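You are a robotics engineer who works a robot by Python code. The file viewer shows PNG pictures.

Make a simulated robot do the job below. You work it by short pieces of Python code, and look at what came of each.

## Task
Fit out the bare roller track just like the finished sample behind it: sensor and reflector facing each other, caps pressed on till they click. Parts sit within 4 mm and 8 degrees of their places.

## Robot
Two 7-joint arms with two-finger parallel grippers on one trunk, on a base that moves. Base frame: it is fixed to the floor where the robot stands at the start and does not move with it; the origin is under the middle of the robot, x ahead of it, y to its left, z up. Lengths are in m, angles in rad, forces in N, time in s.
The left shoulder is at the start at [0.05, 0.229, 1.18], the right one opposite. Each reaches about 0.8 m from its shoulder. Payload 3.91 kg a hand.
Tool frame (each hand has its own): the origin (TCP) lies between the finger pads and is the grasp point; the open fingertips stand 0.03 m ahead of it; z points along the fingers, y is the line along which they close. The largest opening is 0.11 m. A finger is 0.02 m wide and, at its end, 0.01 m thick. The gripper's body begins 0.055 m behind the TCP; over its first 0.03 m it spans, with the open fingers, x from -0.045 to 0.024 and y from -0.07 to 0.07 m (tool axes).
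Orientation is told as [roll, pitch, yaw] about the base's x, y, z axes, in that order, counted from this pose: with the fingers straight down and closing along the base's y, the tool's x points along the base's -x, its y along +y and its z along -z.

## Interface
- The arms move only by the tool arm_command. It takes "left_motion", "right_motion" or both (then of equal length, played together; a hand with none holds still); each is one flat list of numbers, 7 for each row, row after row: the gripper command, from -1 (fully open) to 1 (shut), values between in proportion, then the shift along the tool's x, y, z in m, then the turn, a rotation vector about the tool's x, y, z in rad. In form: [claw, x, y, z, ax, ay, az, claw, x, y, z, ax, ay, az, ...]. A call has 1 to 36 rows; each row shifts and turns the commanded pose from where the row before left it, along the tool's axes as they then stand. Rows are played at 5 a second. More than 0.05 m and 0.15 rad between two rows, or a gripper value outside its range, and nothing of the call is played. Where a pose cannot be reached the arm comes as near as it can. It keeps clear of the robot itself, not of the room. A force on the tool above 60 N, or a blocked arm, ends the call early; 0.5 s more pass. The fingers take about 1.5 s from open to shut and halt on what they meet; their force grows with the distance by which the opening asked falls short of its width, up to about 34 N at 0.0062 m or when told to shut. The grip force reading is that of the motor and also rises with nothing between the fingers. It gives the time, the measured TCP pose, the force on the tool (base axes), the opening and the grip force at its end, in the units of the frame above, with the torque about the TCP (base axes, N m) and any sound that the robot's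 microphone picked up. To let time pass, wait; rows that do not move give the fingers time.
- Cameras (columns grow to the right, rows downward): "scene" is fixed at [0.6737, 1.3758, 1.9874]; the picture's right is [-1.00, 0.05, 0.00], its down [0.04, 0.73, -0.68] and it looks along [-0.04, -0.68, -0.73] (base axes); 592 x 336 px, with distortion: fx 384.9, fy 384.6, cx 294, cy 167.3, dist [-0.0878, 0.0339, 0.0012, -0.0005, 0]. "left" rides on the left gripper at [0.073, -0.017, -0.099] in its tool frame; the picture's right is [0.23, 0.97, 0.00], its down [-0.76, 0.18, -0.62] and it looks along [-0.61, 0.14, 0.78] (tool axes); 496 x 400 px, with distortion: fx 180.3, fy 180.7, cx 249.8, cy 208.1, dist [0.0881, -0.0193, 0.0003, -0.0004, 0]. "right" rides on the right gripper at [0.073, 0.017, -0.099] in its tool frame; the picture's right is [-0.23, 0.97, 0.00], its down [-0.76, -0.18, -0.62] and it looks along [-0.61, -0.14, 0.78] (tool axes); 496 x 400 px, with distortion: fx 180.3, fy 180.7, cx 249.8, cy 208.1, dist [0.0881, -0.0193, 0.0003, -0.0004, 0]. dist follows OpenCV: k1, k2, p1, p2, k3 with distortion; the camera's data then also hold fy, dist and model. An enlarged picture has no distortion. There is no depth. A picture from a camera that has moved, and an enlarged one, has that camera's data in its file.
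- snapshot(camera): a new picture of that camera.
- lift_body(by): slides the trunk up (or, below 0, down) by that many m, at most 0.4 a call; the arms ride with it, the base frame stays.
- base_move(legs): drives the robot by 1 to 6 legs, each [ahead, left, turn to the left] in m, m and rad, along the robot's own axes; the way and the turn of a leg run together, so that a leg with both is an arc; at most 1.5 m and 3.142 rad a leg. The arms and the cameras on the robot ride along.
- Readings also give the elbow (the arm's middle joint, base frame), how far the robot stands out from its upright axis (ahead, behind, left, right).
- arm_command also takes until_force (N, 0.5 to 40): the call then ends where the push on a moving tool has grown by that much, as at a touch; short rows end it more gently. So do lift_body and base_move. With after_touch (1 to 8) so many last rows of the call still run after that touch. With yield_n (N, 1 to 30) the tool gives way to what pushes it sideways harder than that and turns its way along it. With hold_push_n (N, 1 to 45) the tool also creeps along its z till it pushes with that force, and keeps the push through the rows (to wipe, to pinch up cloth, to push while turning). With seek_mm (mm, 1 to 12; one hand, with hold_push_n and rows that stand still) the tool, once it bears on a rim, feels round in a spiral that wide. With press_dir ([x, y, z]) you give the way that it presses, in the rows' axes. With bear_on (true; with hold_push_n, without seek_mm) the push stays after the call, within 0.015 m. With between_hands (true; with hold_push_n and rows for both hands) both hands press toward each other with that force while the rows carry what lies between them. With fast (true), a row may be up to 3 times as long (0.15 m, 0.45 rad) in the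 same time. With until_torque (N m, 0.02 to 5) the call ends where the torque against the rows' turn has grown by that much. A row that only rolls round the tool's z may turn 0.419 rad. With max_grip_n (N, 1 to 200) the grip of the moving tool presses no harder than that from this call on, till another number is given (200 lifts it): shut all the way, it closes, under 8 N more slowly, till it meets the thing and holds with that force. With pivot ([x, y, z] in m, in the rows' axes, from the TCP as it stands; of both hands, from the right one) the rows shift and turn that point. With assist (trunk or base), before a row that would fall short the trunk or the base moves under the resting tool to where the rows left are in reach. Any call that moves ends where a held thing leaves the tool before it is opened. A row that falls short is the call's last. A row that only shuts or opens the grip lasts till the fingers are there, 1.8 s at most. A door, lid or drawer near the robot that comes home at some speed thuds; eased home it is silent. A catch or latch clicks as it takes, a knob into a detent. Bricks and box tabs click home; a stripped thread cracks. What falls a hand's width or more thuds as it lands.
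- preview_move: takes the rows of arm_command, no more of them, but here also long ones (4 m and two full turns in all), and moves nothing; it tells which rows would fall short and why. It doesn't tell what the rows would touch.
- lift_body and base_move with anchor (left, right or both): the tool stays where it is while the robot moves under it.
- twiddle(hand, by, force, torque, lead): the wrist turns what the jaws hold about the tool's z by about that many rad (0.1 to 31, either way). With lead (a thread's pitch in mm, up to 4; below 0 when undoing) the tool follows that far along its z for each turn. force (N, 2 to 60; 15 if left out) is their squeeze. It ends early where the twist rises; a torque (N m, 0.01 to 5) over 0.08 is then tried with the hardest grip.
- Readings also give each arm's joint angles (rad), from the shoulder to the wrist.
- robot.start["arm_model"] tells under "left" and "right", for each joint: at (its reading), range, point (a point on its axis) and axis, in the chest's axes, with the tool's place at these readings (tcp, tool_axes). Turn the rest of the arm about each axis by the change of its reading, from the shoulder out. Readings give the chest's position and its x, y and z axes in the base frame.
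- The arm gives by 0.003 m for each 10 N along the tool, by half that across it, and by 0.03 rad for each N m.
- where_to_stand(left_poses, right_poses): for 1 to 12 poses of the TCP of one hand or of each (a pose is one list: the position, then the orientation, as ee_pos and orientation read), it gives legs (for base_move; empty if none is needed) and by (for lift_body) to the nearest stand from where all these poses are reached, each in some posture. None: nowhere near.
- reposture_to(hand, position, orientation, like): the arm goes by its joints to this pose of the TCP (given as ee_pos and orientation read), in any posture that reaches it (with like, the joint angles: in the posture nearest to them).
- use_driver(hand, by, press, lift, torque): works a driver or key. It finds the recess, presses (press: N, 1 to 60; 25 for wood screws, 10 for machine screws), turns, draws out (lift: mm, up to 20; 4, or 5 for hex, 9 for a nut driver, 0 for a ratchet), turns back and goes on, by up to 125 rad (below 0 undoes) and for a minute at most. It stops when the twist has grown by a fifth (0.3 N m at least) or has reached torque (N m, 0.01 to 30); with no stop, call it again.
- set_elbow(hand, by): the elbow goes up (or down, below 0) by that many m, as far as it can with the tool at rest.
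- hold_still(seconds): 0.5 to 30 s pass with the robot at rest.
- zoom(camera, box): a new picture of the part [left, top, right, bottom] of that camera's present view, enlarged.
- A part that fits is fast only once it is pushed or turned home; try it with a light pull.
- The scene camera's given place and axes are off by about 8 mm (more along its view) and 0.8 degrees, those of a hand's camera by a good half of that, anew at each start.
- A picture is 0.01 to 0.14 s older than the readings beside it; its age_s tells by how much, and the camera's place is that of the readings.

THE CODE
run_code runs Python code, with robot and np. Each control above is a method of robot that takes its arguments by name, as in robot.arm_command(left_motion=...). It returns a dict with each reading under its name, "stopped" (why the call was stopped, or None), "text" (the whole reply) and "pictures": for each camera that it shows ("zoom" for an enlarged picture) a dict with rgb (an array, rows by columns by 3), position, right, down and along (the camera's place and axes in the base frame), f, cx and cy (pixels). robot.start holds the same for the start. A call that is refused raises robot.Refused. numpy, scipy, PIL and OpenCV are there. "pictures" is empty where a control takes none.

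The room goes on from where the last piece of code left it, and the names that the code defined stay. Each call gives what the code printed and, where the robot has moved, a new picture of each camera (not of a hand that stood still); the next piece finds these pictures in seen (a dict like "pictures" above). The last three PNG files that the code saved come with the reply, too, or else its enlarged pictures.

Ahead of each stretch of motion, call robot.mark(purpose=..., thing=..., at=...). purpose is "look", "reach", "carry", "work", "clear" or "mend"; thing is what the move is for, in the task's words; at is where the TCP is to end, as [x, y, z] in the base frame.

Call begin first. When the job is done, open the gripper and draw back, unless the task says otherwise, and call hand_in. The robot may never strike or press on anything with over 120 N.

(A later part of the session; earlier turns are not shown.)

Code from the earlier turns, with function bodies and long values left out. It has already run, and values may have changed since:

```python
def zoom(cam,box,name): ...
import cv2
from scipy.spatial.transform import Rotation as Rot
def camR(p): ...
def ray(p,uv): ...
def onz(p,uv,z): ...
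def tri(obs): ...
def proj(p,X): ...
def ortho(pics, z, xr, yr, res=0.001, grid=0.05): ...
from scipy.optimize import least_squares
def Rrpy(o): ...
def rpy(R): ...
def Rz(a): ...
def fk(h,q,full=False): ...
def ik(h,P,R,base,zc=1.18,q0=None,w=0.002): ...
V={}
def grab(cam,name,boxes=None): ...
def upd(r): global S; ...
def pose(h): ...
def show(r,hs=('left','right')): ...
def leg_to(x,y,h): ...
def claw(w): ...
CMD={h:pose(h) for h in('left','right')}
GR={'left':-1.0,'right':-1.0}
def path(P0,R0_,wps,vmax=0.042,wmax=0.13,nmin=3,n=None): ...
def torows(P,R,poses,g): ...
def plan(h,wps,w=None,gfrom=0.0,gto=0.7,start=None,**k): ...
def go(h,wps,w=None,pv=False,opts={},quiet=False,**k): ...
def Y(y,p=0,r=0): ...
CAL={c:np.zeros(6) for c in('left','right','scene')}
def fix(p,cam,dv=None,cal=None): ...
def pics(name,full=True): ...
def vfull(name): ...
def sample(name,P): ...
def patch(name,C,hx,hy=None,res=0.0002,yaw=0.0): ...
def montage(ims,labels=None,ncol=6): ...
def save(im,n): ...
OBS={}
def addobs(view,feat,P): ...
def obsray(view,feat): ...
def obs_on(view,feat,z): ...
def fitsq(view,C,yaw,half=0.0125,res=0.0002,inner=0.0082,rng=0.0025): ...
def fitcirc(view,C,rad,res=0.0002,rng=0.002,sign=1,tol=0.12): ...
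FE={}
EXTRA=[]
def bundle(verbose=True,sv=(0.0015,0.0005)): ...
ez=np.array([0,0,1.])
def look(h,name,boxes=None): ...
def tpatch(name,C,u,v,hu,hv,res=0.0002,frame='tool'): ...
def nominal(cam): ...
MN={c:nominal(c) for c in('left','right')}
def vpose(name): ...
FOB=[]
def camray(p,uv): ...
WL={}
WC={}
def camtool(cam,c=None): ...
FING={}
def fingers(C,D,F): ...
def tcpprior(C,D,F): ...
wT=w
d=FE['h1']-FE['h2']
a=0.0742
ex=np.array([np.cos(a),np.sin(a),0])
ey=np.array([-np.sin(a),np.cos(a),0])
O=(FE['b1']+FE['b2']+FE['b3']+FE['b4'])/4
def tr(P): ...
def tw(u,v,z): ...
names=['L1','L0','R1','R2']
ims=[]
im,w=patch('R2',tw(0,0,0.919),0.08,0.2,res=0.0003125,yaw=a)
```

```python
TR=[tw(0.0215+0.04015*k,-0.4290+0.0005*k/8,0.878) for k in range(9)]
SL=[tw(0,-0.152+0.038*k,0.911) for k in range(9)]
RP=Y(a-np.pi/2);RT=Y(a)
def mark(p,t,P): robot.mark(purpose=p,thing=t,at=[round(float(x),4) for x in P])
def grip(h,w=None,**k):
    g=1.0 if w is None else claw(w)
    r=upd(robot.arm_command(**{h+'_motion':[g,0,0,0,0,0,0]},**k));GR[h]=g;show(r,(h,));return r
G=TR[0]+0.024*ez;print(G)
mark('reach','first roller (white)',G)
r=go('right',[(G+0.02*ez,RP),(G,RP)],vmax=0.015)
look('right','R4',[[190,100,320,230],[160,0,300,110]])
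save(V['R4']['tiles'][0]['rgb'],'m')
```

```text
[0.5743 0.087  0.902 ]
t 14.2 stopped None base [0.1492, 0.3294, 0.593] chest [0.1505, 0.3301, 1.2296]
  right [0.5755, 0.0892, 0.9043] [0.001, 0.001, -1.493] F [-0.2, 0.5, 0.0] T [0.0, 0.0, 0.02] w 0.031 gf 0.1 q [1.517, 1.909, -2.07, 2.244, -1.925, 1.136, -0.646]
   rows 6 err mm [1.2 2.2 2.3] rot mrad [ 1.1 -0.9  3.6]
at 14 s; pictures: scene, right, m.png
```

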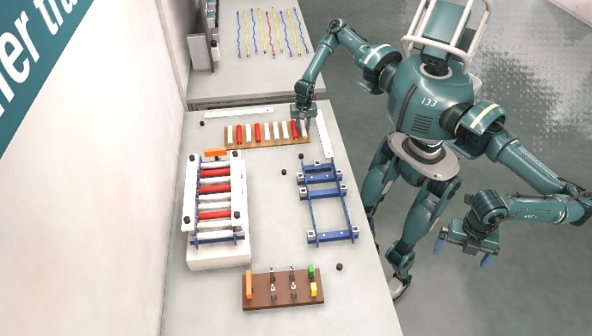

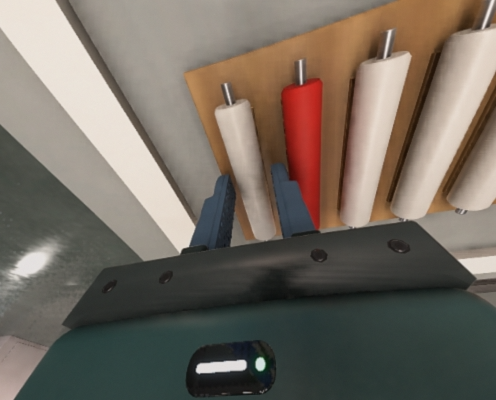

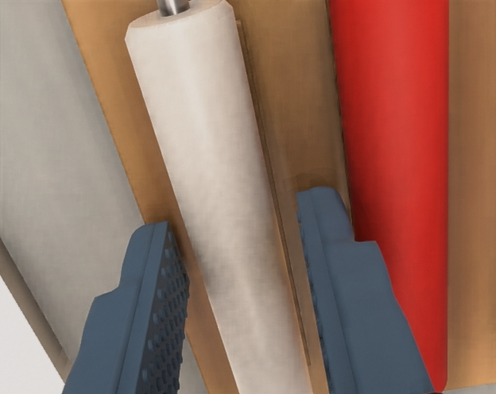

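```python
print('tcp',V['R4']['pose'][0],'cam-derived',vpose('R4')[0],rpy(vpose('R4')[1]))
print('R3 tcp',V['R3']['pose'][0],vpose('R3')[0],rpy(vpose('R3')[1]))
ims=[]
for n in('R3','R4'):
    im,w=patch(n,(TR[0]+TR[1])/2+0.02*ey,0.05,0.07,res=0.0002,yaw=a)
    for k in(0,1):
        for dv in(0.0662,0.056,0):
            X=TR[k]+dv*ey-w(0,0);c=-X@ey/0.0002;r_=-X@ex/0.0002;cv2.drawMarker(im,(int(round(c)),int(round(r_))),(255,0,255),0,14)
    ims.append(im)
save(montage(ims,['R3','R4'],2),'m')
```

```text
tcp [0.5755 0.0892 0.9043] cam-derived [0.5745 0.0893 0.9029] [ 0.0016  0.0008 -1.4934]
R3 tcp [0.5811 0.0859 0.9498] [0.5809 0.0862 0.9506] [ 0.0026  0.0001 -1.4944]
at 14 s; pictures: m.png
```

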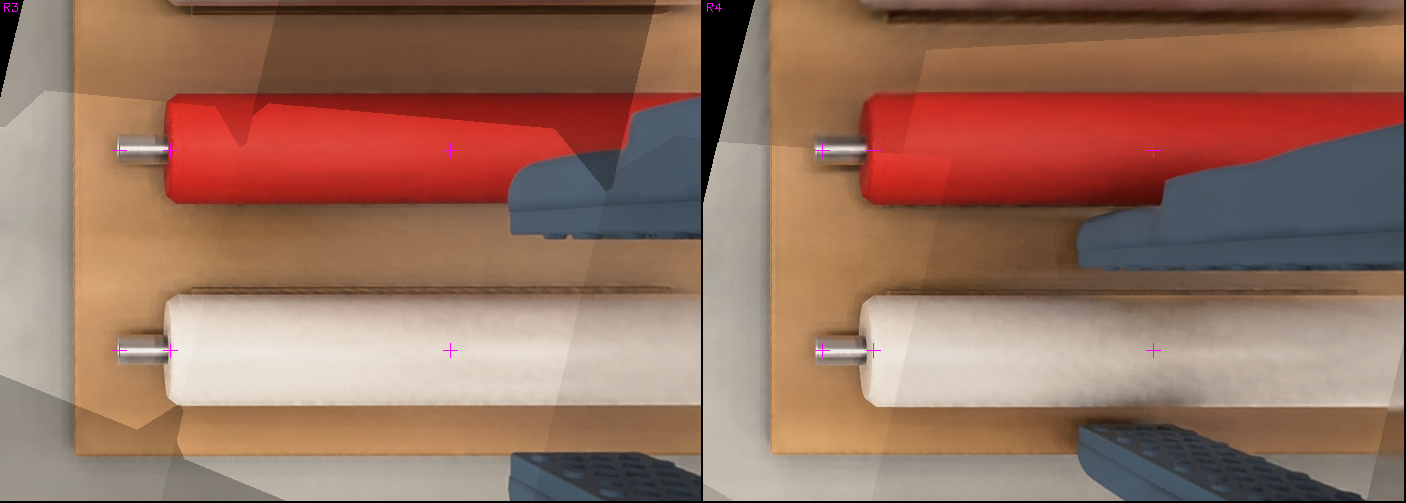

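```python
def mpose(h,name=None):
    """best estimate of the tool pose: mean of the TCP reading and the camera's reading"""
    P,R=pose(h)
    f=robot.snapshot(camera=h)['pictures'][h];t,Rc=MN[h];R2=camR(f)@Rc.T;P2=f['position']-R2@t
    return (P+P2)/2,Rot.from_matrix(np.array([R,R2])).mean().as_matrix()
def blend(h,k=0.5):
    P,R=mpose(h);C,Rc=CMD[h]
    CMD[h]=(C+k*(P-C),Rot.from_rotvec(k*Rot.from_matrix(R@Rc.T).as_rotvec()).as_matrix()@Rc);return P,R
def run(h,ps,g,opts={},k=0.5,quiet=False):
    rows=torows(*CMD[h],ps,g)
    r=upd(robot.arm_command(**{h+'_motion':rows},**opts));GR[h]=float(np.atleast_1d(g)[-1]);CMD[h]=ps[-1]
    P,R=blend(h,1.0 if r['stopped'] else k)
    if not quiet:
        show(r,(h,));print('   rows',len(ps),'P',P,'err mm',np.round((P-ps[-1][0])*1000,1),'rot mrad',np.round(Rot.from_matrix(R@ps[-1][1].T).as_rotvec()*1000,1))
    return r
def ramp(h,N,w,gfrom=0.0,gto=0.7):
    g1=GR[h] if w is None else claw(w)
    return GR[h]+(g1-GR[h])*np.clip(((np.arange(N)+1)/N-gfrom)/(gto-gfrom),0,1)
def prev(h,ps,g=None):
    print(len(ps),'rows:',robot.preview_move(**{h+'_motion':torows(*CMD[h],ps,GR[h] if g is None else g)})['text'])
def go(h,wps,w=None,pv=False,opts={},gfrom=0.0,gto=0.7,k=0.5,**kw):
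    ps=path(*CMD[h],wps,**kw);g=ramp(h,len(ps),w,gfrom,gto)
    if pv: return prev(h,ps,g)
    return run(h,ps,g,opts,k)
CMD['right']=(np.array([0.5747,0.0885,0.9033]),Y(-1.4935,0.0005,0.001))
r=run('right',[(G,RP),(G,RP)],[GR['right'],1.0],k=0.3)
H1=SL[0]+(0.024+0.03)*ez
wp=[(G+0.045*ez,RP),([0.605,0.17,0.985],Y(-1.05)),([0.585,0.29,0.99],Y(-0.3)),(H1,RT)]
go('right',wp,pv=True)
look('right','R5',[[190,100,320,230],[190,60,280,130]])
save(V['R5']['tiles'][0]['rgb'],'m');save(V['R5']['tiles'][1]['rgb'],'m2')
```

```text
t 14.9 stopped None base [0.1492, 0.3294, 0.593] chest [0.1504, 0.3302, 1.2296]
  right [0.5742, 0.0875, 0.8999] [0.004, -0.001, -1.503] F [0.8, 1.3, 1.5] T [0.04, -0.06, -0.02] w 0.0206 gf 34.1 q [1.513, 1.911, -2.072, 2.241, -1.927, 1.129, -0.642]
   rows 2 P [0.5732 0.0873 0.901 ] err mm [-1.1  0.3 -1. ] rot mrad [-0.1 -3.  -6.2]
16 rows: every row is in reach
at 15 s; pictures: scene, right, m.png, m2.png
```

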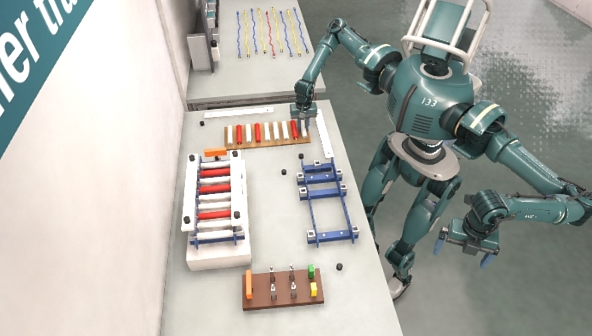

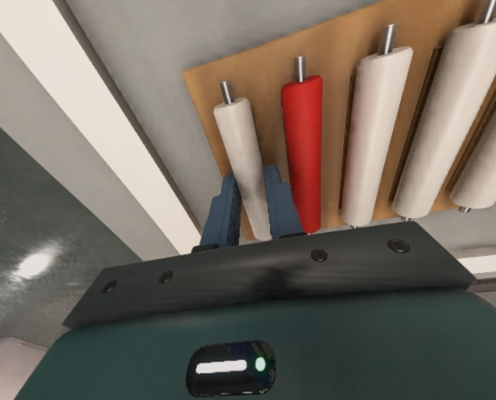

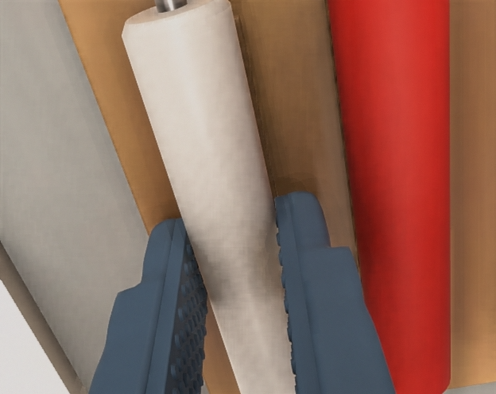

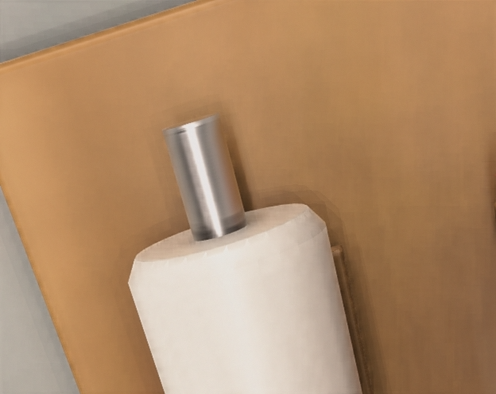

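```python
mark('carry','first roller (white)',SL[0]+0.023*ez)
H1=SL[0]+(0.023+0.024)*ez
wp=[(G+0.045*ez,RP),([0.605,0.17,0.985],Y(-1.05)),([0.585,0.29,0.995],Y(-0.3)),(H1+0.02*ez,RT),(H1,RT)]
r=go('right',wp)
look('right','R6')
```

```text
t 18.5 stopped None base [0.1492, 0.3294, 0.593] chest [0.1493, 0.33, 1.2325]
  right [0.5318, 0.3622, 0.9568] [0.001, 0.003, 0.072] F [-0.2, -0.1, 0.1] T [0.02, -0.01, -0.02] w 0.0206 gf 34.0 q [1.531, 0.934, -1.852, 2.243, -1.785, 1.342, -1.285]
   rows 16 P [0.5316 0.3616 0.9565] err mm [-0.8 -0.1 -1.5] rot mrad [ 0.   3.2 -2.2]
at 19 s; pictures: scene, right, 177_zoom.png, 178_zoom.png, 179_zoom.png
```

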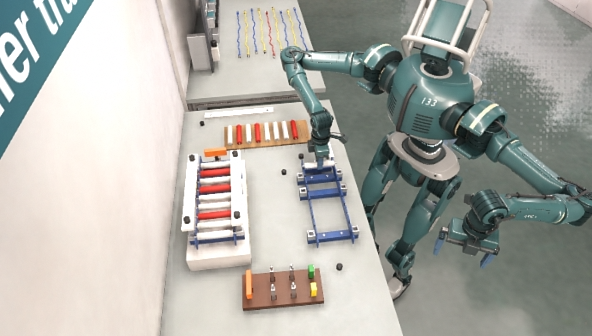

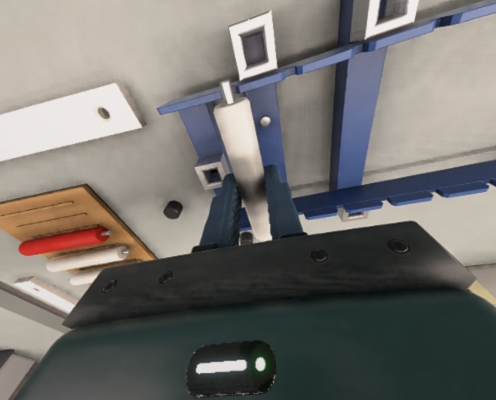

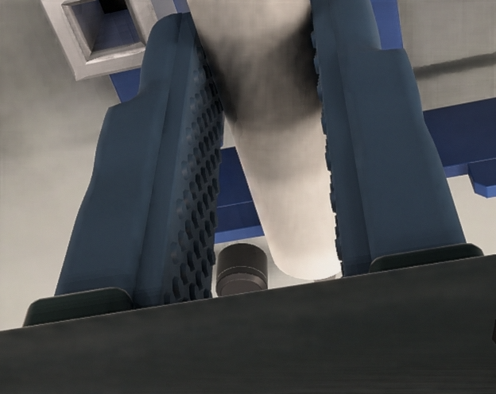

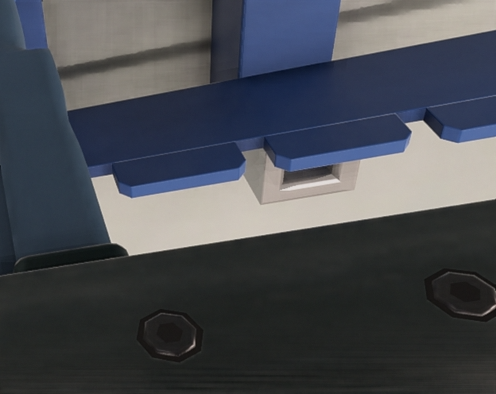

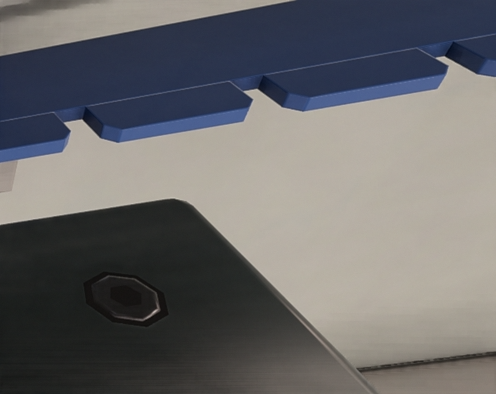

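```python
def auto(view,feats,rng=0.003,showit=True):
    ims=[];lab=[]
    for f in feats:
        P0=FE[f]
        if f[0]=='b': P,_=fitcirc(view,P0,0.004,rng=rng)
        elif f[0]=='h': P,_=fitcirc(view,P0,0.0047,sign=-1,tol=0.04,rng=rng)
        else: P=fitsq(view,P0,a,rng=rng)
        addobs(view,f,P);print(view,f,np.round((P-P0)*1000,2))
        im,_=patch(view,P,0.018,res=0.0002,yaw=a)
        if f[0] in'ENF': cv2.rectangle(im,(28,28),(152,152),(255,0,255),1)
        cv2.circle(im,(90,90),1,(255,0,255),-1);ims.append(im);lab.append(view+f)
    if showit: save(montage(ims,lab,7),'a')
auto('R6',['N1','E','b2','h1'])
ims=[]
for n in('R5','R6'):
    im,wl=tpatch(n,[0.0,0,0.023],[1,0,0],[0,1,0],0.075,0.016,res=0.000125)
    for x in(-0.056,0.056,0.0665): c=int(round((x+0.075)/0.000125));cv2.line(im,(c,0),(c,60),(255,0,255),1)
    for y in(-0.011,0,0.011): r_=int(round((y+0.016)/0.000125));cv2.line(im,(0,r_),(1200,r_),(255,0,255),1)
    ims.append(im)
save(montage(ims,['R5','R6'],1),'m')
```

```text
R6 N1 [-1.44 -0.81  0.  ]
R6 E [-1.03 -0.98  0.  ]
R6 b2 [-1.17 -0.83  0.  ]
R6 h1 [-1.56 -1.28  0.  ]
at 19 s; pictures: a.png, m.png
```

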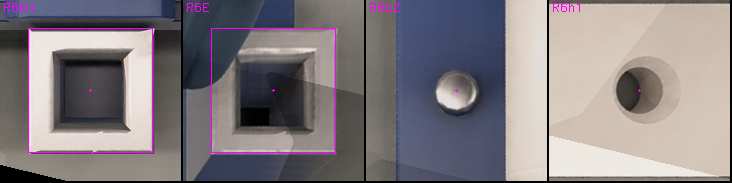

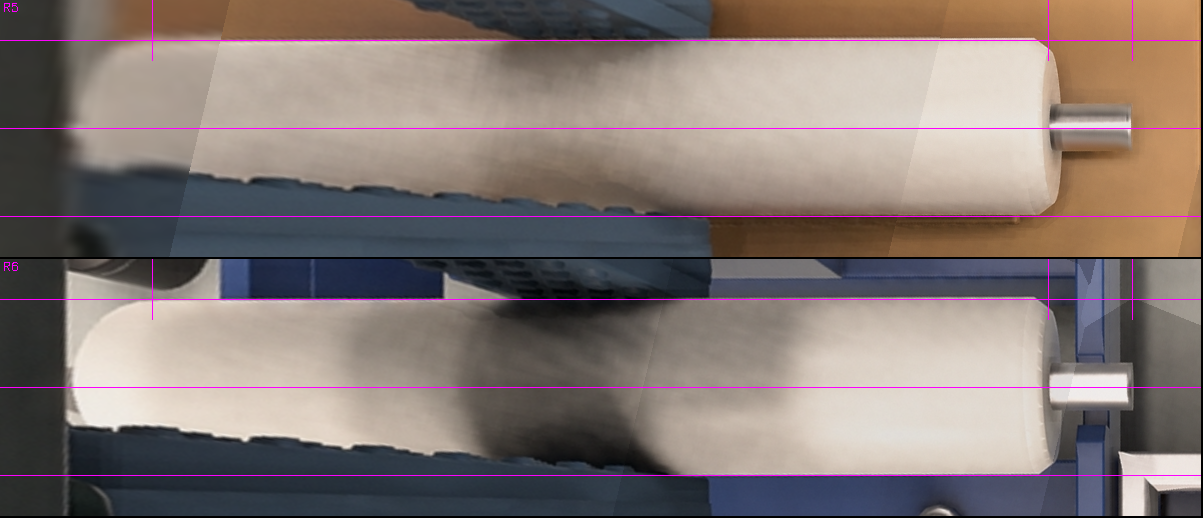

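```python
del OBS[('R6','h1')]
bundle()
def track():
    global O,a,ex,ey,SL,RP,RT,ZS
    L={'E':(0,-0.19),'N1':(-0.075,-0.133),'N2':(-0.075,-0.057),'N3':(-0.075,0.133),'b1':(0.03,-0.133),'b2':(-0.03,-0.133),'b3':(0.03,0.133),'b4':(-0.03,0.133),'F1':(0.075,-0.133),'F2':(0.075,-0.057),'F3':(0.075,0.133)}
    ks=[k for k in L if k in FE]
    s=least_squares(lambda p:np.concatenate([p[:2]+Rz(p[2])[:2,:2]@np.array(L[k])-FE[k][:2] for k in ks]),[O[0],O[1],a])
    O=np.array([s.x[0],s.x[1],0]);a=s.x[2];ex=Rz(a)[:,0];ey=Rz(a)[:,1];ZS=FE['E'][2]
    SL=[tw(0,-0.152+0.038*k,ZS+0.0078) for k in range(9)];RP=Y(a-np.pi/2);RT=Y(a)
    print('track',O,a,ZS,'max res',np.abs(s.fun).max())
track()
P,R=vpose('R6')
for x in(0.06,0,-0.06): print(tr(P+R@np.array([x,0,0.023])))
print(rpy(R),CMD['right'][0],rpy(CMD['right'][1]))
ims=[]
for n,u in(('R6',0.0575),):
    im,wl=tpatch(n,tw(u,-0.03,0.905),-ey,-ez,0.1,0.025,res=0.00016,frame='world')
    for k in range(9):
        c=int(round((0.07-(-0.152+0.038*k))/0.00016));cv2.line(im,(c,0),(c,60),(255,0,255),1)
    for z in(0.88,0.89,0.9,0.91,0.92):
        r_=int(round((0.93-z)/0.00016));cv2.line(im,(0,r_),(25,r_),(255,0,255),1);cv2.putText(im,str(z),(0,r_-2),0,0.35,(255,0,255))
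    ims.append(im)
im,w=patch('R6',tw(-0.06,-0.12,0.9185),0.02,0.1,res=0.00016,yaw=a)
for u in(-0.0575,-0.0615): r_=int(round((-0.04-u)/0.00016));cv2.line(im,(0,r_),(100,r_),(255,0,255),1);cv2.line(im,(1150,r_),(1250,r_),(255,0,255),1)
for k in range(9):
    c=int(round((-0.02-(-0.152+0.038*k))/0.00016));cv2.line(im,(c,0),(c,90),(255,0,255),1)
save(np.vstack(ims+[im]),'m')
```

```text
left [ 7.1  2.8 -0.2  6.2  5.1 -3. ] sd [2.1 1.7 1.2 0.3 0.8 1. ]
right [-2.7 -6.3  2.2 -1.7  0.7  0.8] sd [1.6 1.4 1.  0.3 0.8 1. ]
scene [10.3 -6.6  4.3  3.3 -2.4  2.9] sd [2.9 2.7 2.5 4.3 4.7 4.7]
L0 [-0.9  0.4 -0.1 -0.1 -0.1  0.3]
L1 [ 1.1  0.1  0.7 -2.1  0.6  0.7]
R0 [ 0.1 -0.3  1.1  0.4  1.2  0.1]
R1 [ 0.1  0.8  0.  -0.4  0.4 -0.5]
R2 [ 0.1  0.2  0.3  0.2  0.2 -0.2]
R3 [ 0.1  0.2 -0.5  0.4 -0.1 -1. ]
R6 [ 1.  -0.5  0.1  0.6  0.6  0.1]
E [0.5348 0.3238 0.9042] sd [0.6 0.4 1.3]
N1 [0.4558 0.375  0.9042] sd [0.5 0.3 1.3]
N2 [0.4502 0.4508 0.9042] sd [0.6 0.4 1.3]
N3 [0.4361 0.6399 0.9042] sd [0.7 0.7 1.3]
b1 [0.5603 0.3826 0.8858] sd [0.7 0.5 1.5]
b2 [0.5006 0.3782 0.8859] sd [0.6 0.4 1.5]
b3 [0.5404 0.6477 0.8855] sd [0.9 0.9 1.7]
b4 [0.4807 0.6432 0.8858] sd [0.8 0.9 1.7]
h1 [0.4779 0.2352 0.8671] sd [0.5 0.4 1.3]
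h2 [ 0.4978 -0.0304  0.867 ] sd [0.6 0.5 1.4]
h3 [ 0.7308 -0.07    0.867 ] sd [1.  0.7 1.4]
h4 [ 0.9965 -0.0504  0.867 ] sd [1.5 1.6 1.4]
t1 [0.5447 0.1605 0.8667] sd [0.5 0.4 1.4]
t2 [0.556  0.011  0.8665] sd [0.5 0.5 1.4]
rms mm 0.18310895857543602 worst [(('S', 'N1'), np.float64(0.64)), (('S', 'h1'), np.float64(0.51)), (('S', 'N2'), np.float64(0.46)), (('S', 'b4'), np.float64(0.35)), (('S', 'h4'), np.float64(0.35))]
track [0.5206 0.5131 0.    ] 0.07457627564763902 0.9041630636506488 max res 0.00021942046611989063
[-0.06   -0.1516  0.9335]
[ 0.     -0.1518  0.9334]
[ 0.06   -0.1519  0.9332]
[0.0005 0.0028 0.0721] [0.532  0.3616 0.9573] [0.0001 0.0016 0.0731]
at 19 s; pictures: m.png
```

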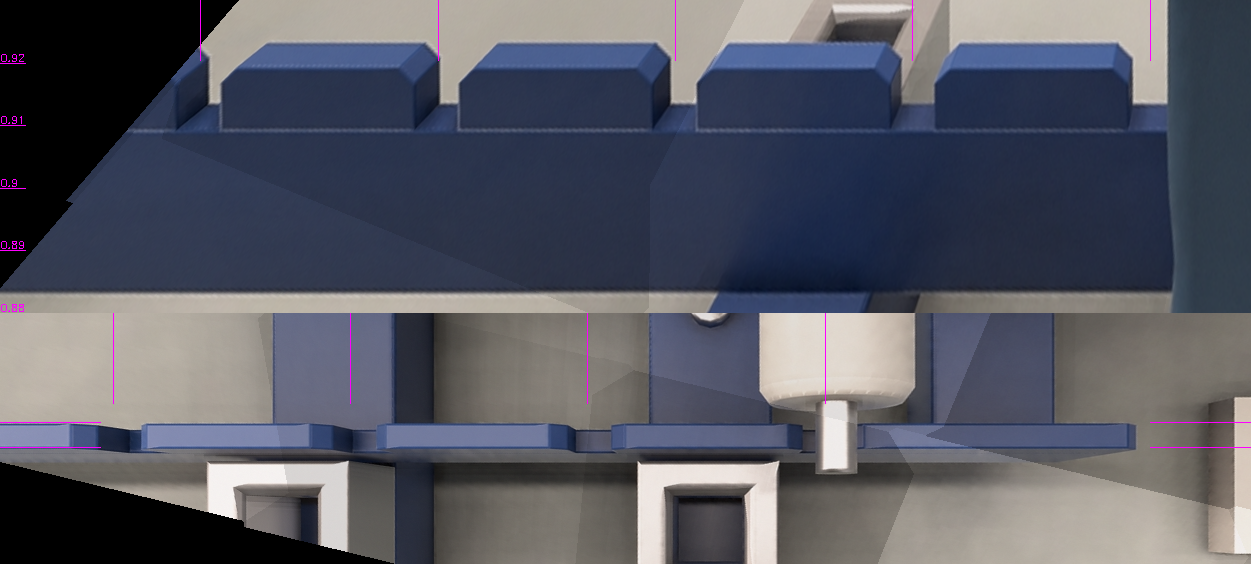

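```python
for k in range(9): SL[k][2]=0.9122
C,Rc=CMD['right']
tgt=C+(SL[0]-(P+R@np.array([0,0,0.023])))-0.0007*ez
r=go('right',[(tgt,RT)],vmax=0.005,opts={'until_force':5})
print(r['text'][:200])
look('right','R7',[[190,60,290,140]])
save(V['R7']['tiles'][0]['rgb'],'m')
```

```text
t 20.3 stopped None base [0.1492, 0.3293, 0.593] chest [0.1491, 0.3299, 1.2325]
  right [0.533, 0.3625, 0.9354] [0.001, 0.001, 0.072] F [0.4, 0.6, 1.0] T [0.02, -0.03, 0.0] w 0.0206 gf 33.7 q [1.485, 0.923, -1.874, 2.22, -1.843, 1.309, -1.279]
   rows 7 P [0.5331 0.3618 0.9358] err mm [1.1 0.4 0.4] rot mrad [ 0.5  0.5 -3.2]
time_s: 20.3
left_ee_pos: [0.222, 0.8858, 1.1305]
left_orientation: [0.0, -0.001, 1.171]
left_contact_force: [-1.0, 0.3, -0.6]
left_wrist_torque: [0.01, 0.0, -0.01]
left_grip_width: 0.1099
left_finger
at 20 s; pictures: scene, right, m.png
```

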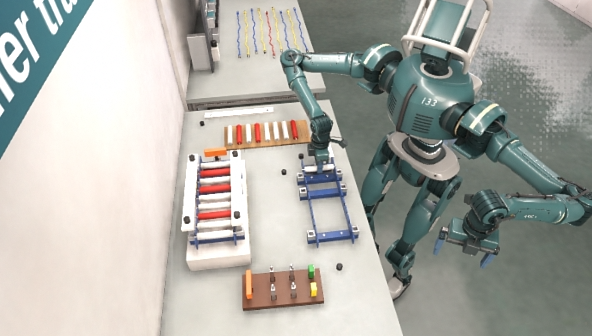

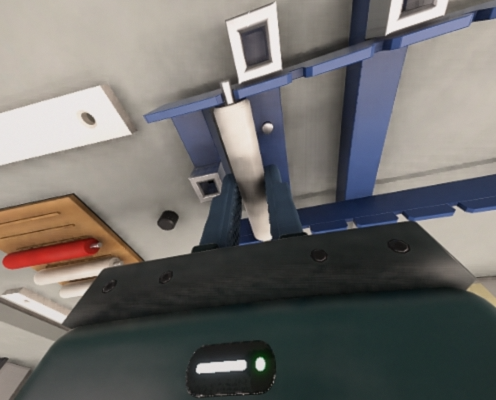

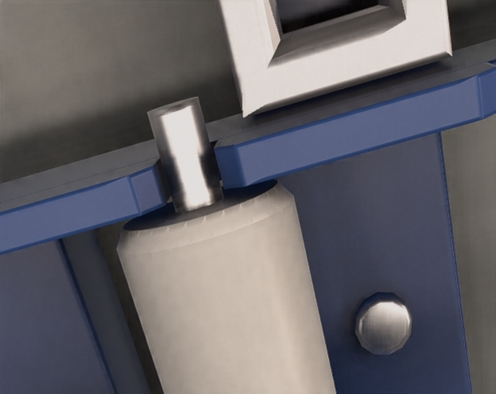

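```python
SH=np.array([0.319,0.167])
def arc(P0,P1,z,fr,rmin=0.315):
    """points between P0 and P1 that keep clear of the shoulder"""
    d0=P0[:2]-SH;d1=P1[:2]-SH;t0=np.arctan2(d0[1],d0[0]);t1=np.arctan2(d1[1],d1[0]);out=[]
    for f in fr:
        q=P0[:2]+(P1[:2]-P0[:2])*f;d=q-SH;n=np.linalg.norm(d)
        if n<rmin:q=SH+d/n*rmin
        out.append(np.array([q[0],q[1],z]))
    return out
def check(h,wps,**kw):
    ps=path(*CMD[h],wps,**kw);t=robot.preview_move(**{h+'_motion':torows(*CMD[h],ps,GR[h])})['text']
    if 'every row is in reach' not in t: raise RuntimeError(t)
def inhand(name,z=0.0235):
    im,wl=tpatch(name,[0.055,0,z],[1,0,0],[0,1,0],0.025,0.022,res=0.0001)
    g=im.astype(float).mean(2)
    return im,wl
def fetch(ti,si,label,lean=0.0,release=True):
    h='right'
    if release:
        mark('clear','roller in its slot',CMD[h][0]+0.04*ez)
        grip(h,0.028)
    Rp=Rot.from_rotvec(lean*ey).as_matrix()@RP
    G=TR[ti]-Rp[:,2]*0.024;Hh=G-Rp[:,2]*0.028;C=CMD[h][0]
    mark('reach',label,G)
    m=arc(C,Hh,0.985,[0.3,0.75])
    wp=[(C+0.032*ez,RT),(m[0],Y(a-0.45)),(m[1]-0.01*ez,Y(a-1.3)),(Hh+0.018*ez,Rp),(Hh,Rp)]
    check(h,wp);go(h,wp)
    ps=path(*CMD[h],[(G,Rp)],vmax=0.012);r=run(h,ps+[ps[-1]],[GR[h]]*len(ps)+[1.0])
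    if r['stopped'] or not 0.018<r['right_grip_width']<0.023: raise RuntimeError('grip')
    H=SL[si]+(0.024+0.022)*ez
    mark('carry',label,SL[si]+0.024*ez)
    m=arc(G,H,0.99,[0.25,0.7])
    wp=[(G-Rp[:,2]*0.04,Rp),(m[0]-0.005*ez,Y(a-1.25)),(m[1]+0.005*ez,Y(a-0.35)),(H+0.02*ez,RT),(H,RT)]
    check(h,wp);go(h,wp)
    n='Rh%d'%si;look(h,n,[[190,60,290,140],[200,0,320,90],[180,130,310,245]])
    im,wl=tpatch(n,[0.0,0,0.024],[1,0,0],[0,1,0],0.08,0.022,res=0.000125)
    for x in(0.056,0.0665): c=int(round((x+0.08)/0.000125));cv2.line(im,(c,0),(c,120),(255,0,255),1)
    for y in(-0.011,0.011): r_=int(round((y+0.022)/0.000125));cv2.line(im,(0,r_),(1280,r_),(255,0,255),1)
    im2,w=patch(n,tw(-0.06,-0.152+0.038*si,0.919),0.016,0.08,res=0.000125,yaw=a)
    for u in(-0.0577,-0.0617): r_=int(round((-0.044-u)/0.000125));cv2.line(im2,(300,r_),(400,r_),(255,0,255),1);cv2.line(im2,(880,r_),(980,r_),(255,0,255),1)
    for c in(640-304,640,640+304):
        for d in(-49,49): cv2.line(im2,(c+d,60),(c+d,105),(255,0,255),1)
    save(np.vstack([im,im2]),'m')
    P,R=vpose(n);print('camera-derived roller ends',[tr(P+R@np.array([x,0,0.024])) for x in(0.06,-0.06)],'slot v',-0.152+0.038*si)
TR=[tw(0.0215+0.04008*k,-0.4283+0.0005*k/8,0.878) for k in range(9)];print(TR[0],TR[8])
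fetch(1,1,'second roller (red)')
```

```text
[0.574  0.0876 0.878 ] [0.8937 0.1119 0.878 ]
t 20.8 stopped None base [0.1492, 0.3294, 0.593] chest [0.1492, 0.3301, 1.2325]
  right [0.5329, 0.3626, 0.9353] [0.001, 0.001, 0.072] F [-0.6, 0.4, -0.3] T [0.02, 0.0, 0.02] w 0.0273 gf 0.0 q [1.485, 0.923, -1.874, 2.22, -1.843, 1.309, -1.279]
t 24.5 stopped None base [0.1492, 0.3294, 0.593] chest [0.1504, 0.3311, 1.2289]
  right [0.6148, 0.0893, 0.9299] [0.001, 0.001, -1.497] F [0.0, -0.1, 0.7] T [0.01, 0.01, 0.03] w 0.0273 gf 0.1 q [1.501, 1.859, -1.911, 2.154, -1.787, 1.222, -0.724]
   rows 16 P [0.6145 0.0891 0.9306] err mm [ 0.6 -1.5  0.6] rot mrad [ 1.5 -0.7 -0. ]
t 26.2 stopped None base [0.1492, 0.3294, 0.593] chest [0.1505, 0.3311, 1.2289]
  right [0.6143, 0.0911, 0.9015] [0.001, 0.001, -1.497] F [1.2, 0.3, -0.1] T [0.01, -0.04, 0.01] w 0.0208 gf 33.9 q [1.457, 1.808, -1.974, 2.114, -1.831, 1.121, -0.695]
   rows 6 P [0.614  0.091  0.9022] err mm [0.  0.4 0.2] rot mrad [ 1.9  0.3 -0.4]
t 29.9 stopped None base [0.1492, 0.3294, 0.593] chest [0.1493, 0.3311, 1.2335]
  right [0.529, 0.4007, 0.9573] [0.0, 0.005, 0.073] F [0.2, 0.2, -1.8] T [-0.01, 0.02, -0.02] w 0.0208 gf 34.3 q [1.51, 0.798, -1.813, 2.15, -1.763, 1.356, -1.244]
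   rows 16 P [0.5292 0.3995 0.9577] err mm [ 0.1  0.1 -0.5] rot mrad [-0.1  4.  -1.4]
camera-derived roller ends [array([-0.0599, -0.1151,  0.9342]), array([ 0.0601, -0.1152,  0.9339])] slot v -0.11399999999999999
at 30 s; pictures: scene, right, m.png
```

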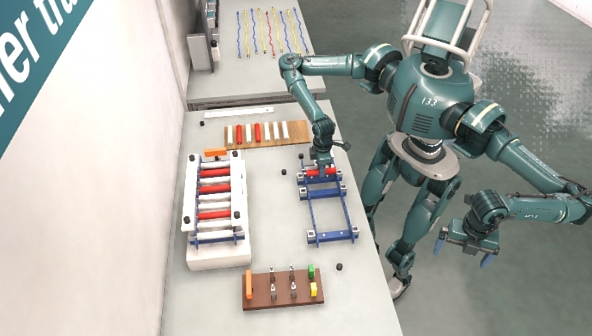

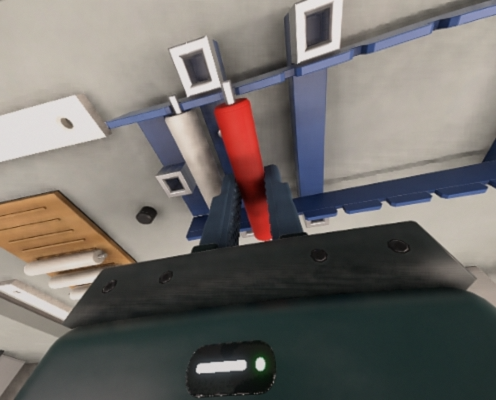

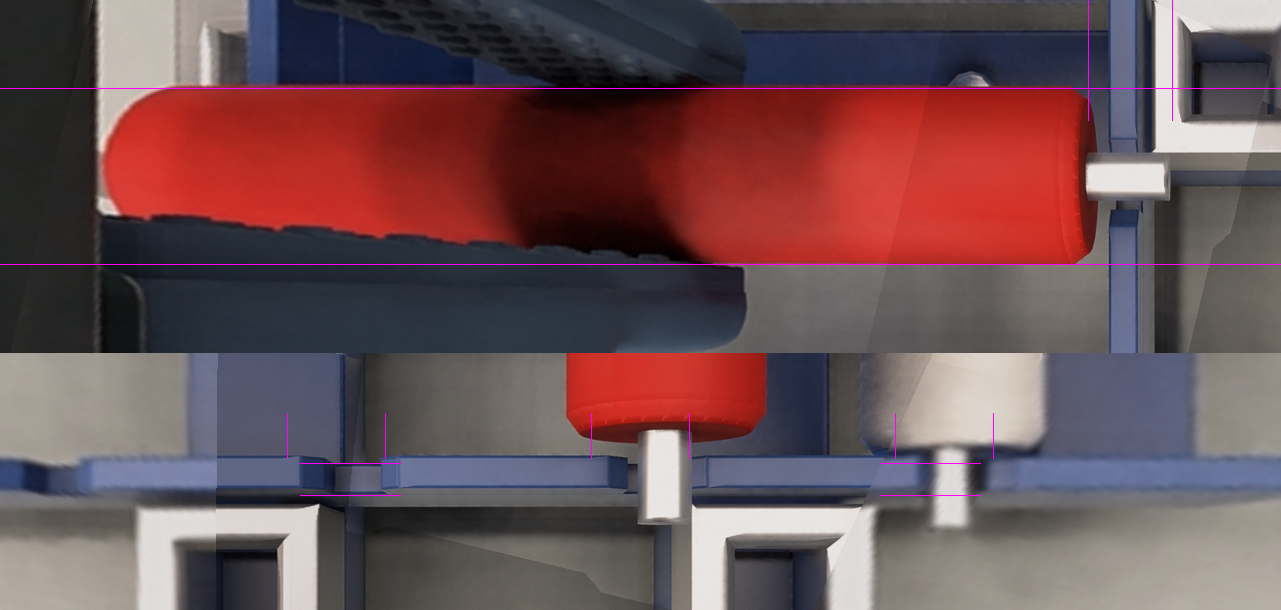

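```python
def seat(si,du=0,dv=0):
    h='right';C=CMD[h][0];tgt=C-du*ex-dv*ey;tgt[2]=SL[si][2]+0.024-0.0008
    r=go(h,[(tgt+0.012*ez,RT),(tgt,RT)],vmax=0.005,opts={'until_force':5})
    z=CMD[h][0][2]-0.024-SL[si][2];print('above seat mm',round(z*1000,1),r['stopped'])
    look(h,'Rs%d'%si,[[190,60,290,140]]);save(V['Rs%d'%si]['tiles'][0]['rgb'],'seat')
    if z>0.002: raise RuntimeError('not seated')
seat(1,-0.0005,0.0007)
fetch(2,2,'third roller (white)')
```

```text
t 31.6 stopped None base [0.1492, 0.3293, 0.593] chest [0.1494, 0.3295, 1.2291]
  right [0.529, 0.3994, 0.9361] [0.0, 0.003, 0.071] F [0.2, -0.8, 2.9] T [-0.02, -0.02, -0.06] w 0.0208 gf 33.9 q [1.494, 0.791, -1.854, 2.133, -1.801, 1.316, -1.241]
   rows 7 P [0.5293 0.3987 0.9371] err mm [-0.4 -0.   1.7] rot mrad [-0.7  1.8 -4.2]
above seat mm 0.0 None
t 32.2 stopped None base [0.1492, 0.3294, 0.593] chest [0.1496, 0.3295, 1.229]
  right [0.5313, 0.3982, 0.9342] [0.0, 0.003, 0.071] F [-0.2, 0.0, 0.1] T [0.01, -0.01, 0.0] w 0.0278 gf 0.1 q [1.492, 0.789, -1.855, 2.133, -1.803, 1.316, -1.241]
t 35.9 stopped None base [0.1492, 0.3293, 0.593] chest [0.1507, 0.33, 1.2302]
  right [0.6545, 0.0944, 0.9291] [0.0, -0.001, -1.495] F [0.3, -1.1, -0.8] T [0.02, -0.03, -0.03] w 0.0278 gf 0.3 q [1.515, 1.749, -1.901, 2.007, -1.733, 1.222, -0.768]
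   rows 16 P [0.6546 0.0949 0.9296] err mm [ 0.7  1.3 -0.4] rot mrad [-0.8 -0.1  1.1]
t 37.6 stopped None base [0.1492, 0.3294, 0.593] chest [0.1507, 0.3299, 1.2302]
  right [0.6555, 0.0948, 0.9023] [0.0, -0.001, -1.495] F [-0.3, 0.3, 0.1] T [0.01, -0.01, 0.0] w 0.0206 gf 34.1 q [1.466, 1.707, -1.95, 1.97, -1.759, 1.124, -0.75]
   rows 6 P [0.6553 0.0944 0.9024] err mm [1.4 0.8 0.4] rot mrad [-0.7  0.1  0.4]
t 41.7 stopped None base [0.1492, 0.3294, 0.593] chest [0.1507, 0.33, 1.2302]
  right [0.5258, 0.4382, 0.9571] [-0.003, 0.0, 0.077] F [0.5, -0.2, -1.3] T [0.01, 0.0, -0.02] w 0.0206 gf 34.0 q [1.534, 0.667, -1.813, 2.054, -1.723, 1.354, -1.218]
   rows 18 P [0.5257 0.4373 0.9573] err mm [-0.6  0.  -0.9] rot mrad [-3.1 -0.7  2.2]
camera-derived roller ends [array([-0.0607, -0.077 ,  0.9335]), array([ 0.0593, -0.0768,  0.9336])] slot v -0.076
at 42 s; pictures: scene, right, seat.png, m.png
```

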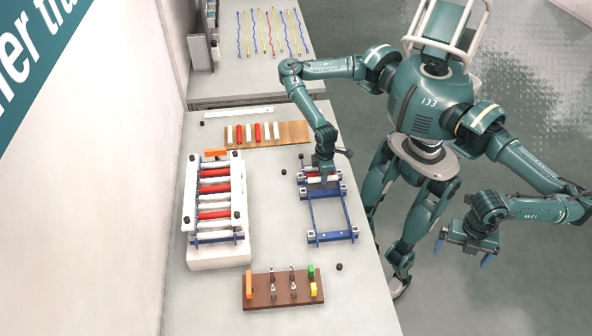

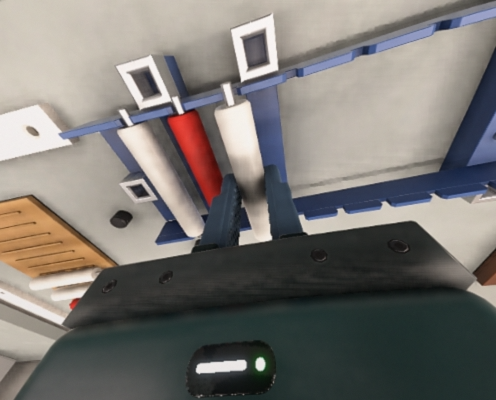

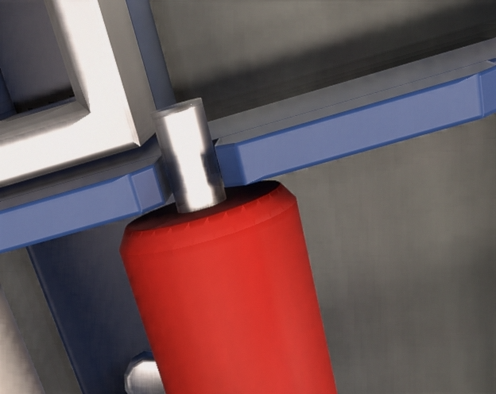

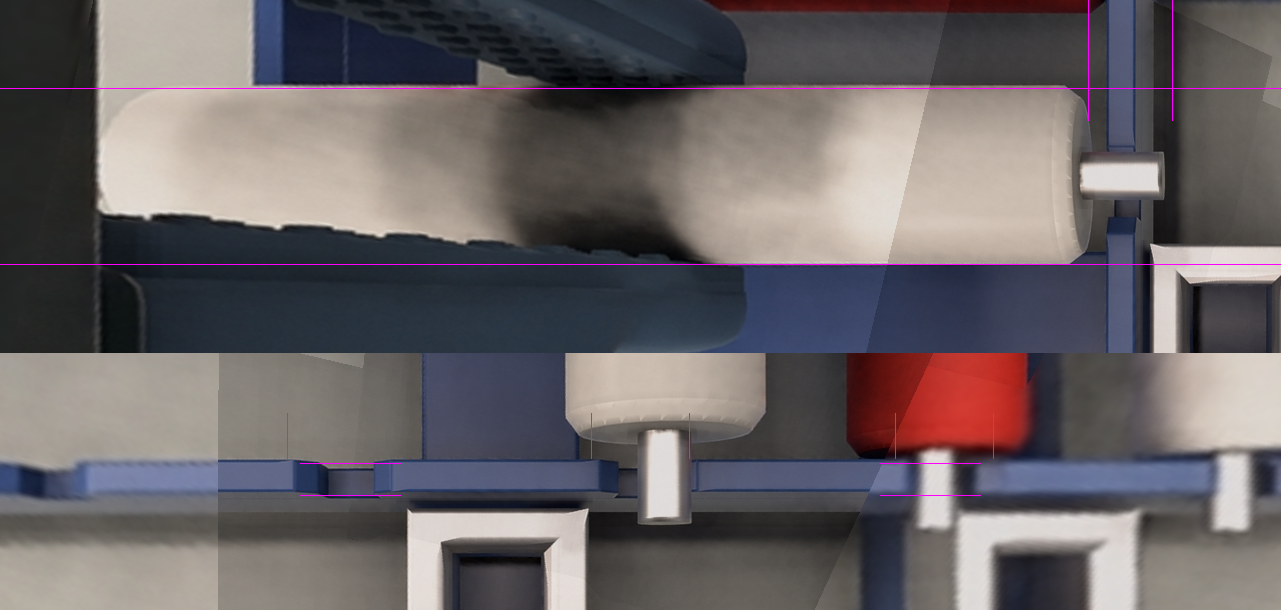

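```python
seat(2,-0.0001,0.0001)
fetch(5,3,'fourth roller (red)')
```

```text
t 43.7 stopped stopped in row 7 (right hand): the force on the tool changed by as much as was asked; the commanded pose now lies on the row's line, as far along as the tool got base [0.1492, 0.3294, 0.593] chest [0.1507, 0.3299, 1.2301]
  right [0.5255, 0.4378, 0.9361] [-0.003, 0.0, 0.077] F [0.1, 0.0, -0.9] T [-0.02, -0.04, 0.04] w 0.0206 gf 34.2 q [1.492, 0.656, -1.838, 2.033, -1.773, 1.323, -1.215]
   rows 7 P [0.5251 0.4368 0.9363] err mm [-1.  -0.4  0.9] rot mrad [-3.4 -1.1  2.1]
above seat mm 0.1 stopped in row 7 (right hand): the force on the tool changed by as much as was asked; the commanded pose now lies on the row's line, as far along as the tool got
t 44.3 stopped None base [0.1492, 0.3294, 0.593] chest [0.1507, 0.3299, 1.2301]
  right [0.5255, 0.4378, 0.9361] [-0.003, 0.0, 0.077] F [-0.8, -0.9, 1.1] T [-0.01, 0.02, -0.03] w 0.0278 gf 0.1 q [1.492, 0.656, -1.838, 2.033, -1.773, 1.323, -1.215]
t 48.5 stopped None base [0.1492, 0.3293, 0.593] chest [0.1501, 0.3304, 1.2306]
  right [0.7747, 0.1035, 0.9286] [-0.002, 0.003, -1.5] F [-0.8, -0.2, -1.2] T [0.0, 0.01, -0.02] w 0.0278 gf 0.2 q [1.414, 1.442, -1.754, 1.497, -1.564, 1.23, -0.995]
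   rows 19 P [0.7744 0.103  0.929 ] err mm [ 0.7  0.3 -1. ] rot mrad [ 2.6  1.5 -2.8]
t 50.2 stopped None base [0.1492, 0.3293, 0.593] chest [0.1502, 0.3303, 1.2306]
  right [0.7746, 0.1016, 0.9014] [-0.001, 0.001, -1.497] F [-0.3, -0.2, 0.2] T [-0.03, -0.01, 0.02] w 0.0205 gf 34.3 q [1.356, 1.412, -1.775, 1.463, -1.557, 1.154, -1.002]
   rows 6 P [0.7738 0.1019 0.902 ] err mm [ 0.  -0.9  0. ] rot mrad [ 1.9  1.6 -0.9]
t 54.7 stopped None base [0.1492, 0.3294, 0.593] chest [0.1501, 0.3304, 1.2301]
  right [0.5243, 0.4742, 0.9569] [0.001, -0.002, 0.072] F [0.3, 0.2, -1.6] T [-0.03, 0.0, -0.01] w 0.0204 gf 34.5 q [1.518, 0.552, -1.785, 1.944, -1.707, 1.361, -1.21]
   rows 20 P [0.5237 0.4737 0.9579] err mm [ 0.2 -1.5 -0.3] rot mrad [ 1.3 -1.9 -3.3]
camera-derived roller ends [array([-0.0605, -0.0396,  0.9348]), array([ 0.0595, -0.0401,  0.935 ])] slot v -0.038000000000000006
at 55 s; pictures: scene, right, seat.png, m.png
```

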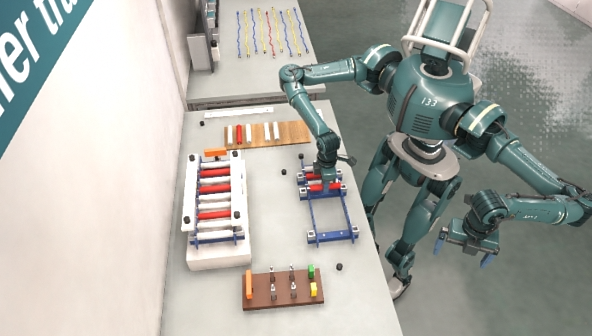

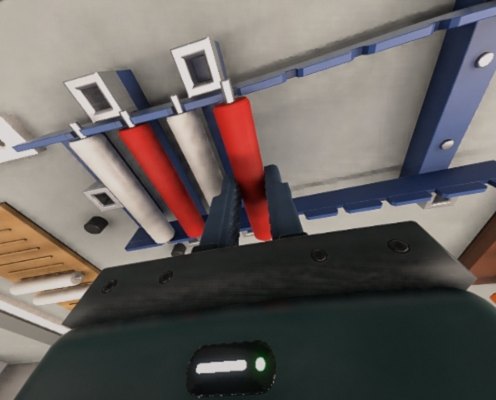

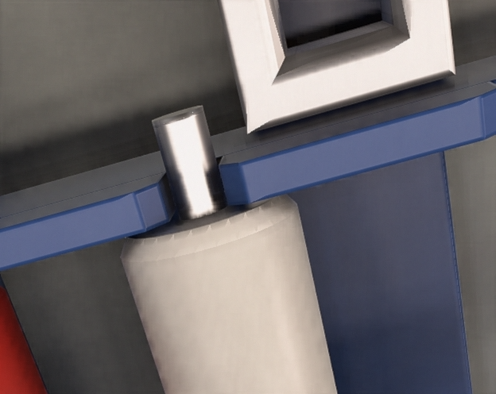

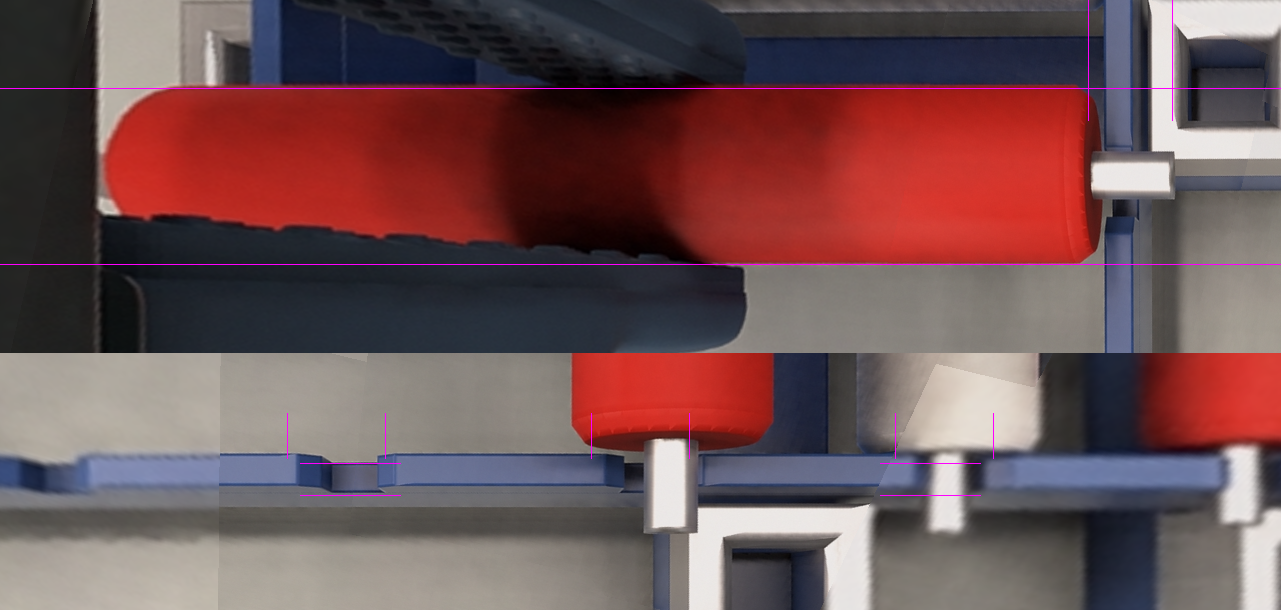

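```python
seat(3,-0.0016,0.0)
fetch(3,4,'fifth roller (white)')
```

```text
t 56.3 stopped None base [0.1492, 0.3294, 0.593] chest [0.1501, 0.3303, 1.2302]
  right [0.5244, 0.4759, 0.9362] [0.003, -0.001, 0.081] F [-0.2, -0.3, 0.4] T [0.01, 0.15, -0.04] w 0.0204 gf 34.0 q [1.478, 0.543, -1.81, 1.915, -1.747, 1.328, -1.227]
   rows 7 P [0.5243 0.4753 0.9362] err mm [-0.8  0.7  0.8] rot mrad [ 2.5 -0.   5.5]
above seat mm -0.4 None
t 56.9 stopped None base [0.1492, 0.3293, 0.593] chest [0.1501, 0.3303, 1.2301]
  right [0.5259, 0.4758, 0.9342] [0.003, 0.001, 0.079] F [0.1, 0.1, -0.2] T [0.02, -0.01, 0.01] w 0.0275 gf 0.1 q [1.477, 0.543, -1.81, 1.913, -1.749, 1.326, -1.229]
t 61.1 stopped None base [0.1492, 0.3294, 0.593] chest [0.1501, 0.331, 1.2301]
  right [0.6929, 0.0969, 0.9301] [-0.002, 0.003, -1.492] F [0.4, 0.2, 0.0] T [0.0, -0.01, 0.01] w 0.0275 gf 0.0 q [1.491, 1.655, -1.855, 1.857, -1.669, 1.218, -0.84]
   rows 19 P [0.6932 0.0971 0.9302] err mm [-0.7  0.4  0.2] rot mrad [1.9 2.6 3.7]
t 62.9 stopped None base [0.1492, 0.3294, 0.593] chest [0.1502, 0.3309, 1.2301]
  right [0.6941, 0.0967, 0.9015] [-0.002, 0.002, -1.499] F [0.4, -0.2, -0.3] T [0.0, -0.03, 0.02] w 0.0206 gf 34.2 q [1.436, 1.614, -1.895, 1.817, -1.681, 1.126, -0.826]
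   rows 6 P [0.6934 0.0969 0.9019] err mm [-0.4  0.2 -0.1] rot mrad [ 2.7  1.9 -3.2]
t 67.3 stopped None base [0.1492, 0.3294, 0.593] chest [0.1487, 0.3313, 1.2322]
  right [0.5217, 0.5124, 0.9574] [0.003, -0.005, 0.075] F [0.2, 0.4, -0.9] T [-0.01, -0.01, -0.01] w 0.0206 gf 33.7 q [1.497, 0.435, -1.761, 1.81, -1.695, 1.372, -1.229]
   rows 20 P [0.5218 0.5124 0.9573] err mm [ 1.2 -0.6 -0.9] rot mrad [ 2.7 -4.2  0.7]
camera-derived roller ends [array([-0.0587, -0.0007,  0.933 ]), array([ 0.0613, -0.0006,  0.9334])] slot v 0.0
at 67 s; pictures: scene, right, seat.png, m.png
```

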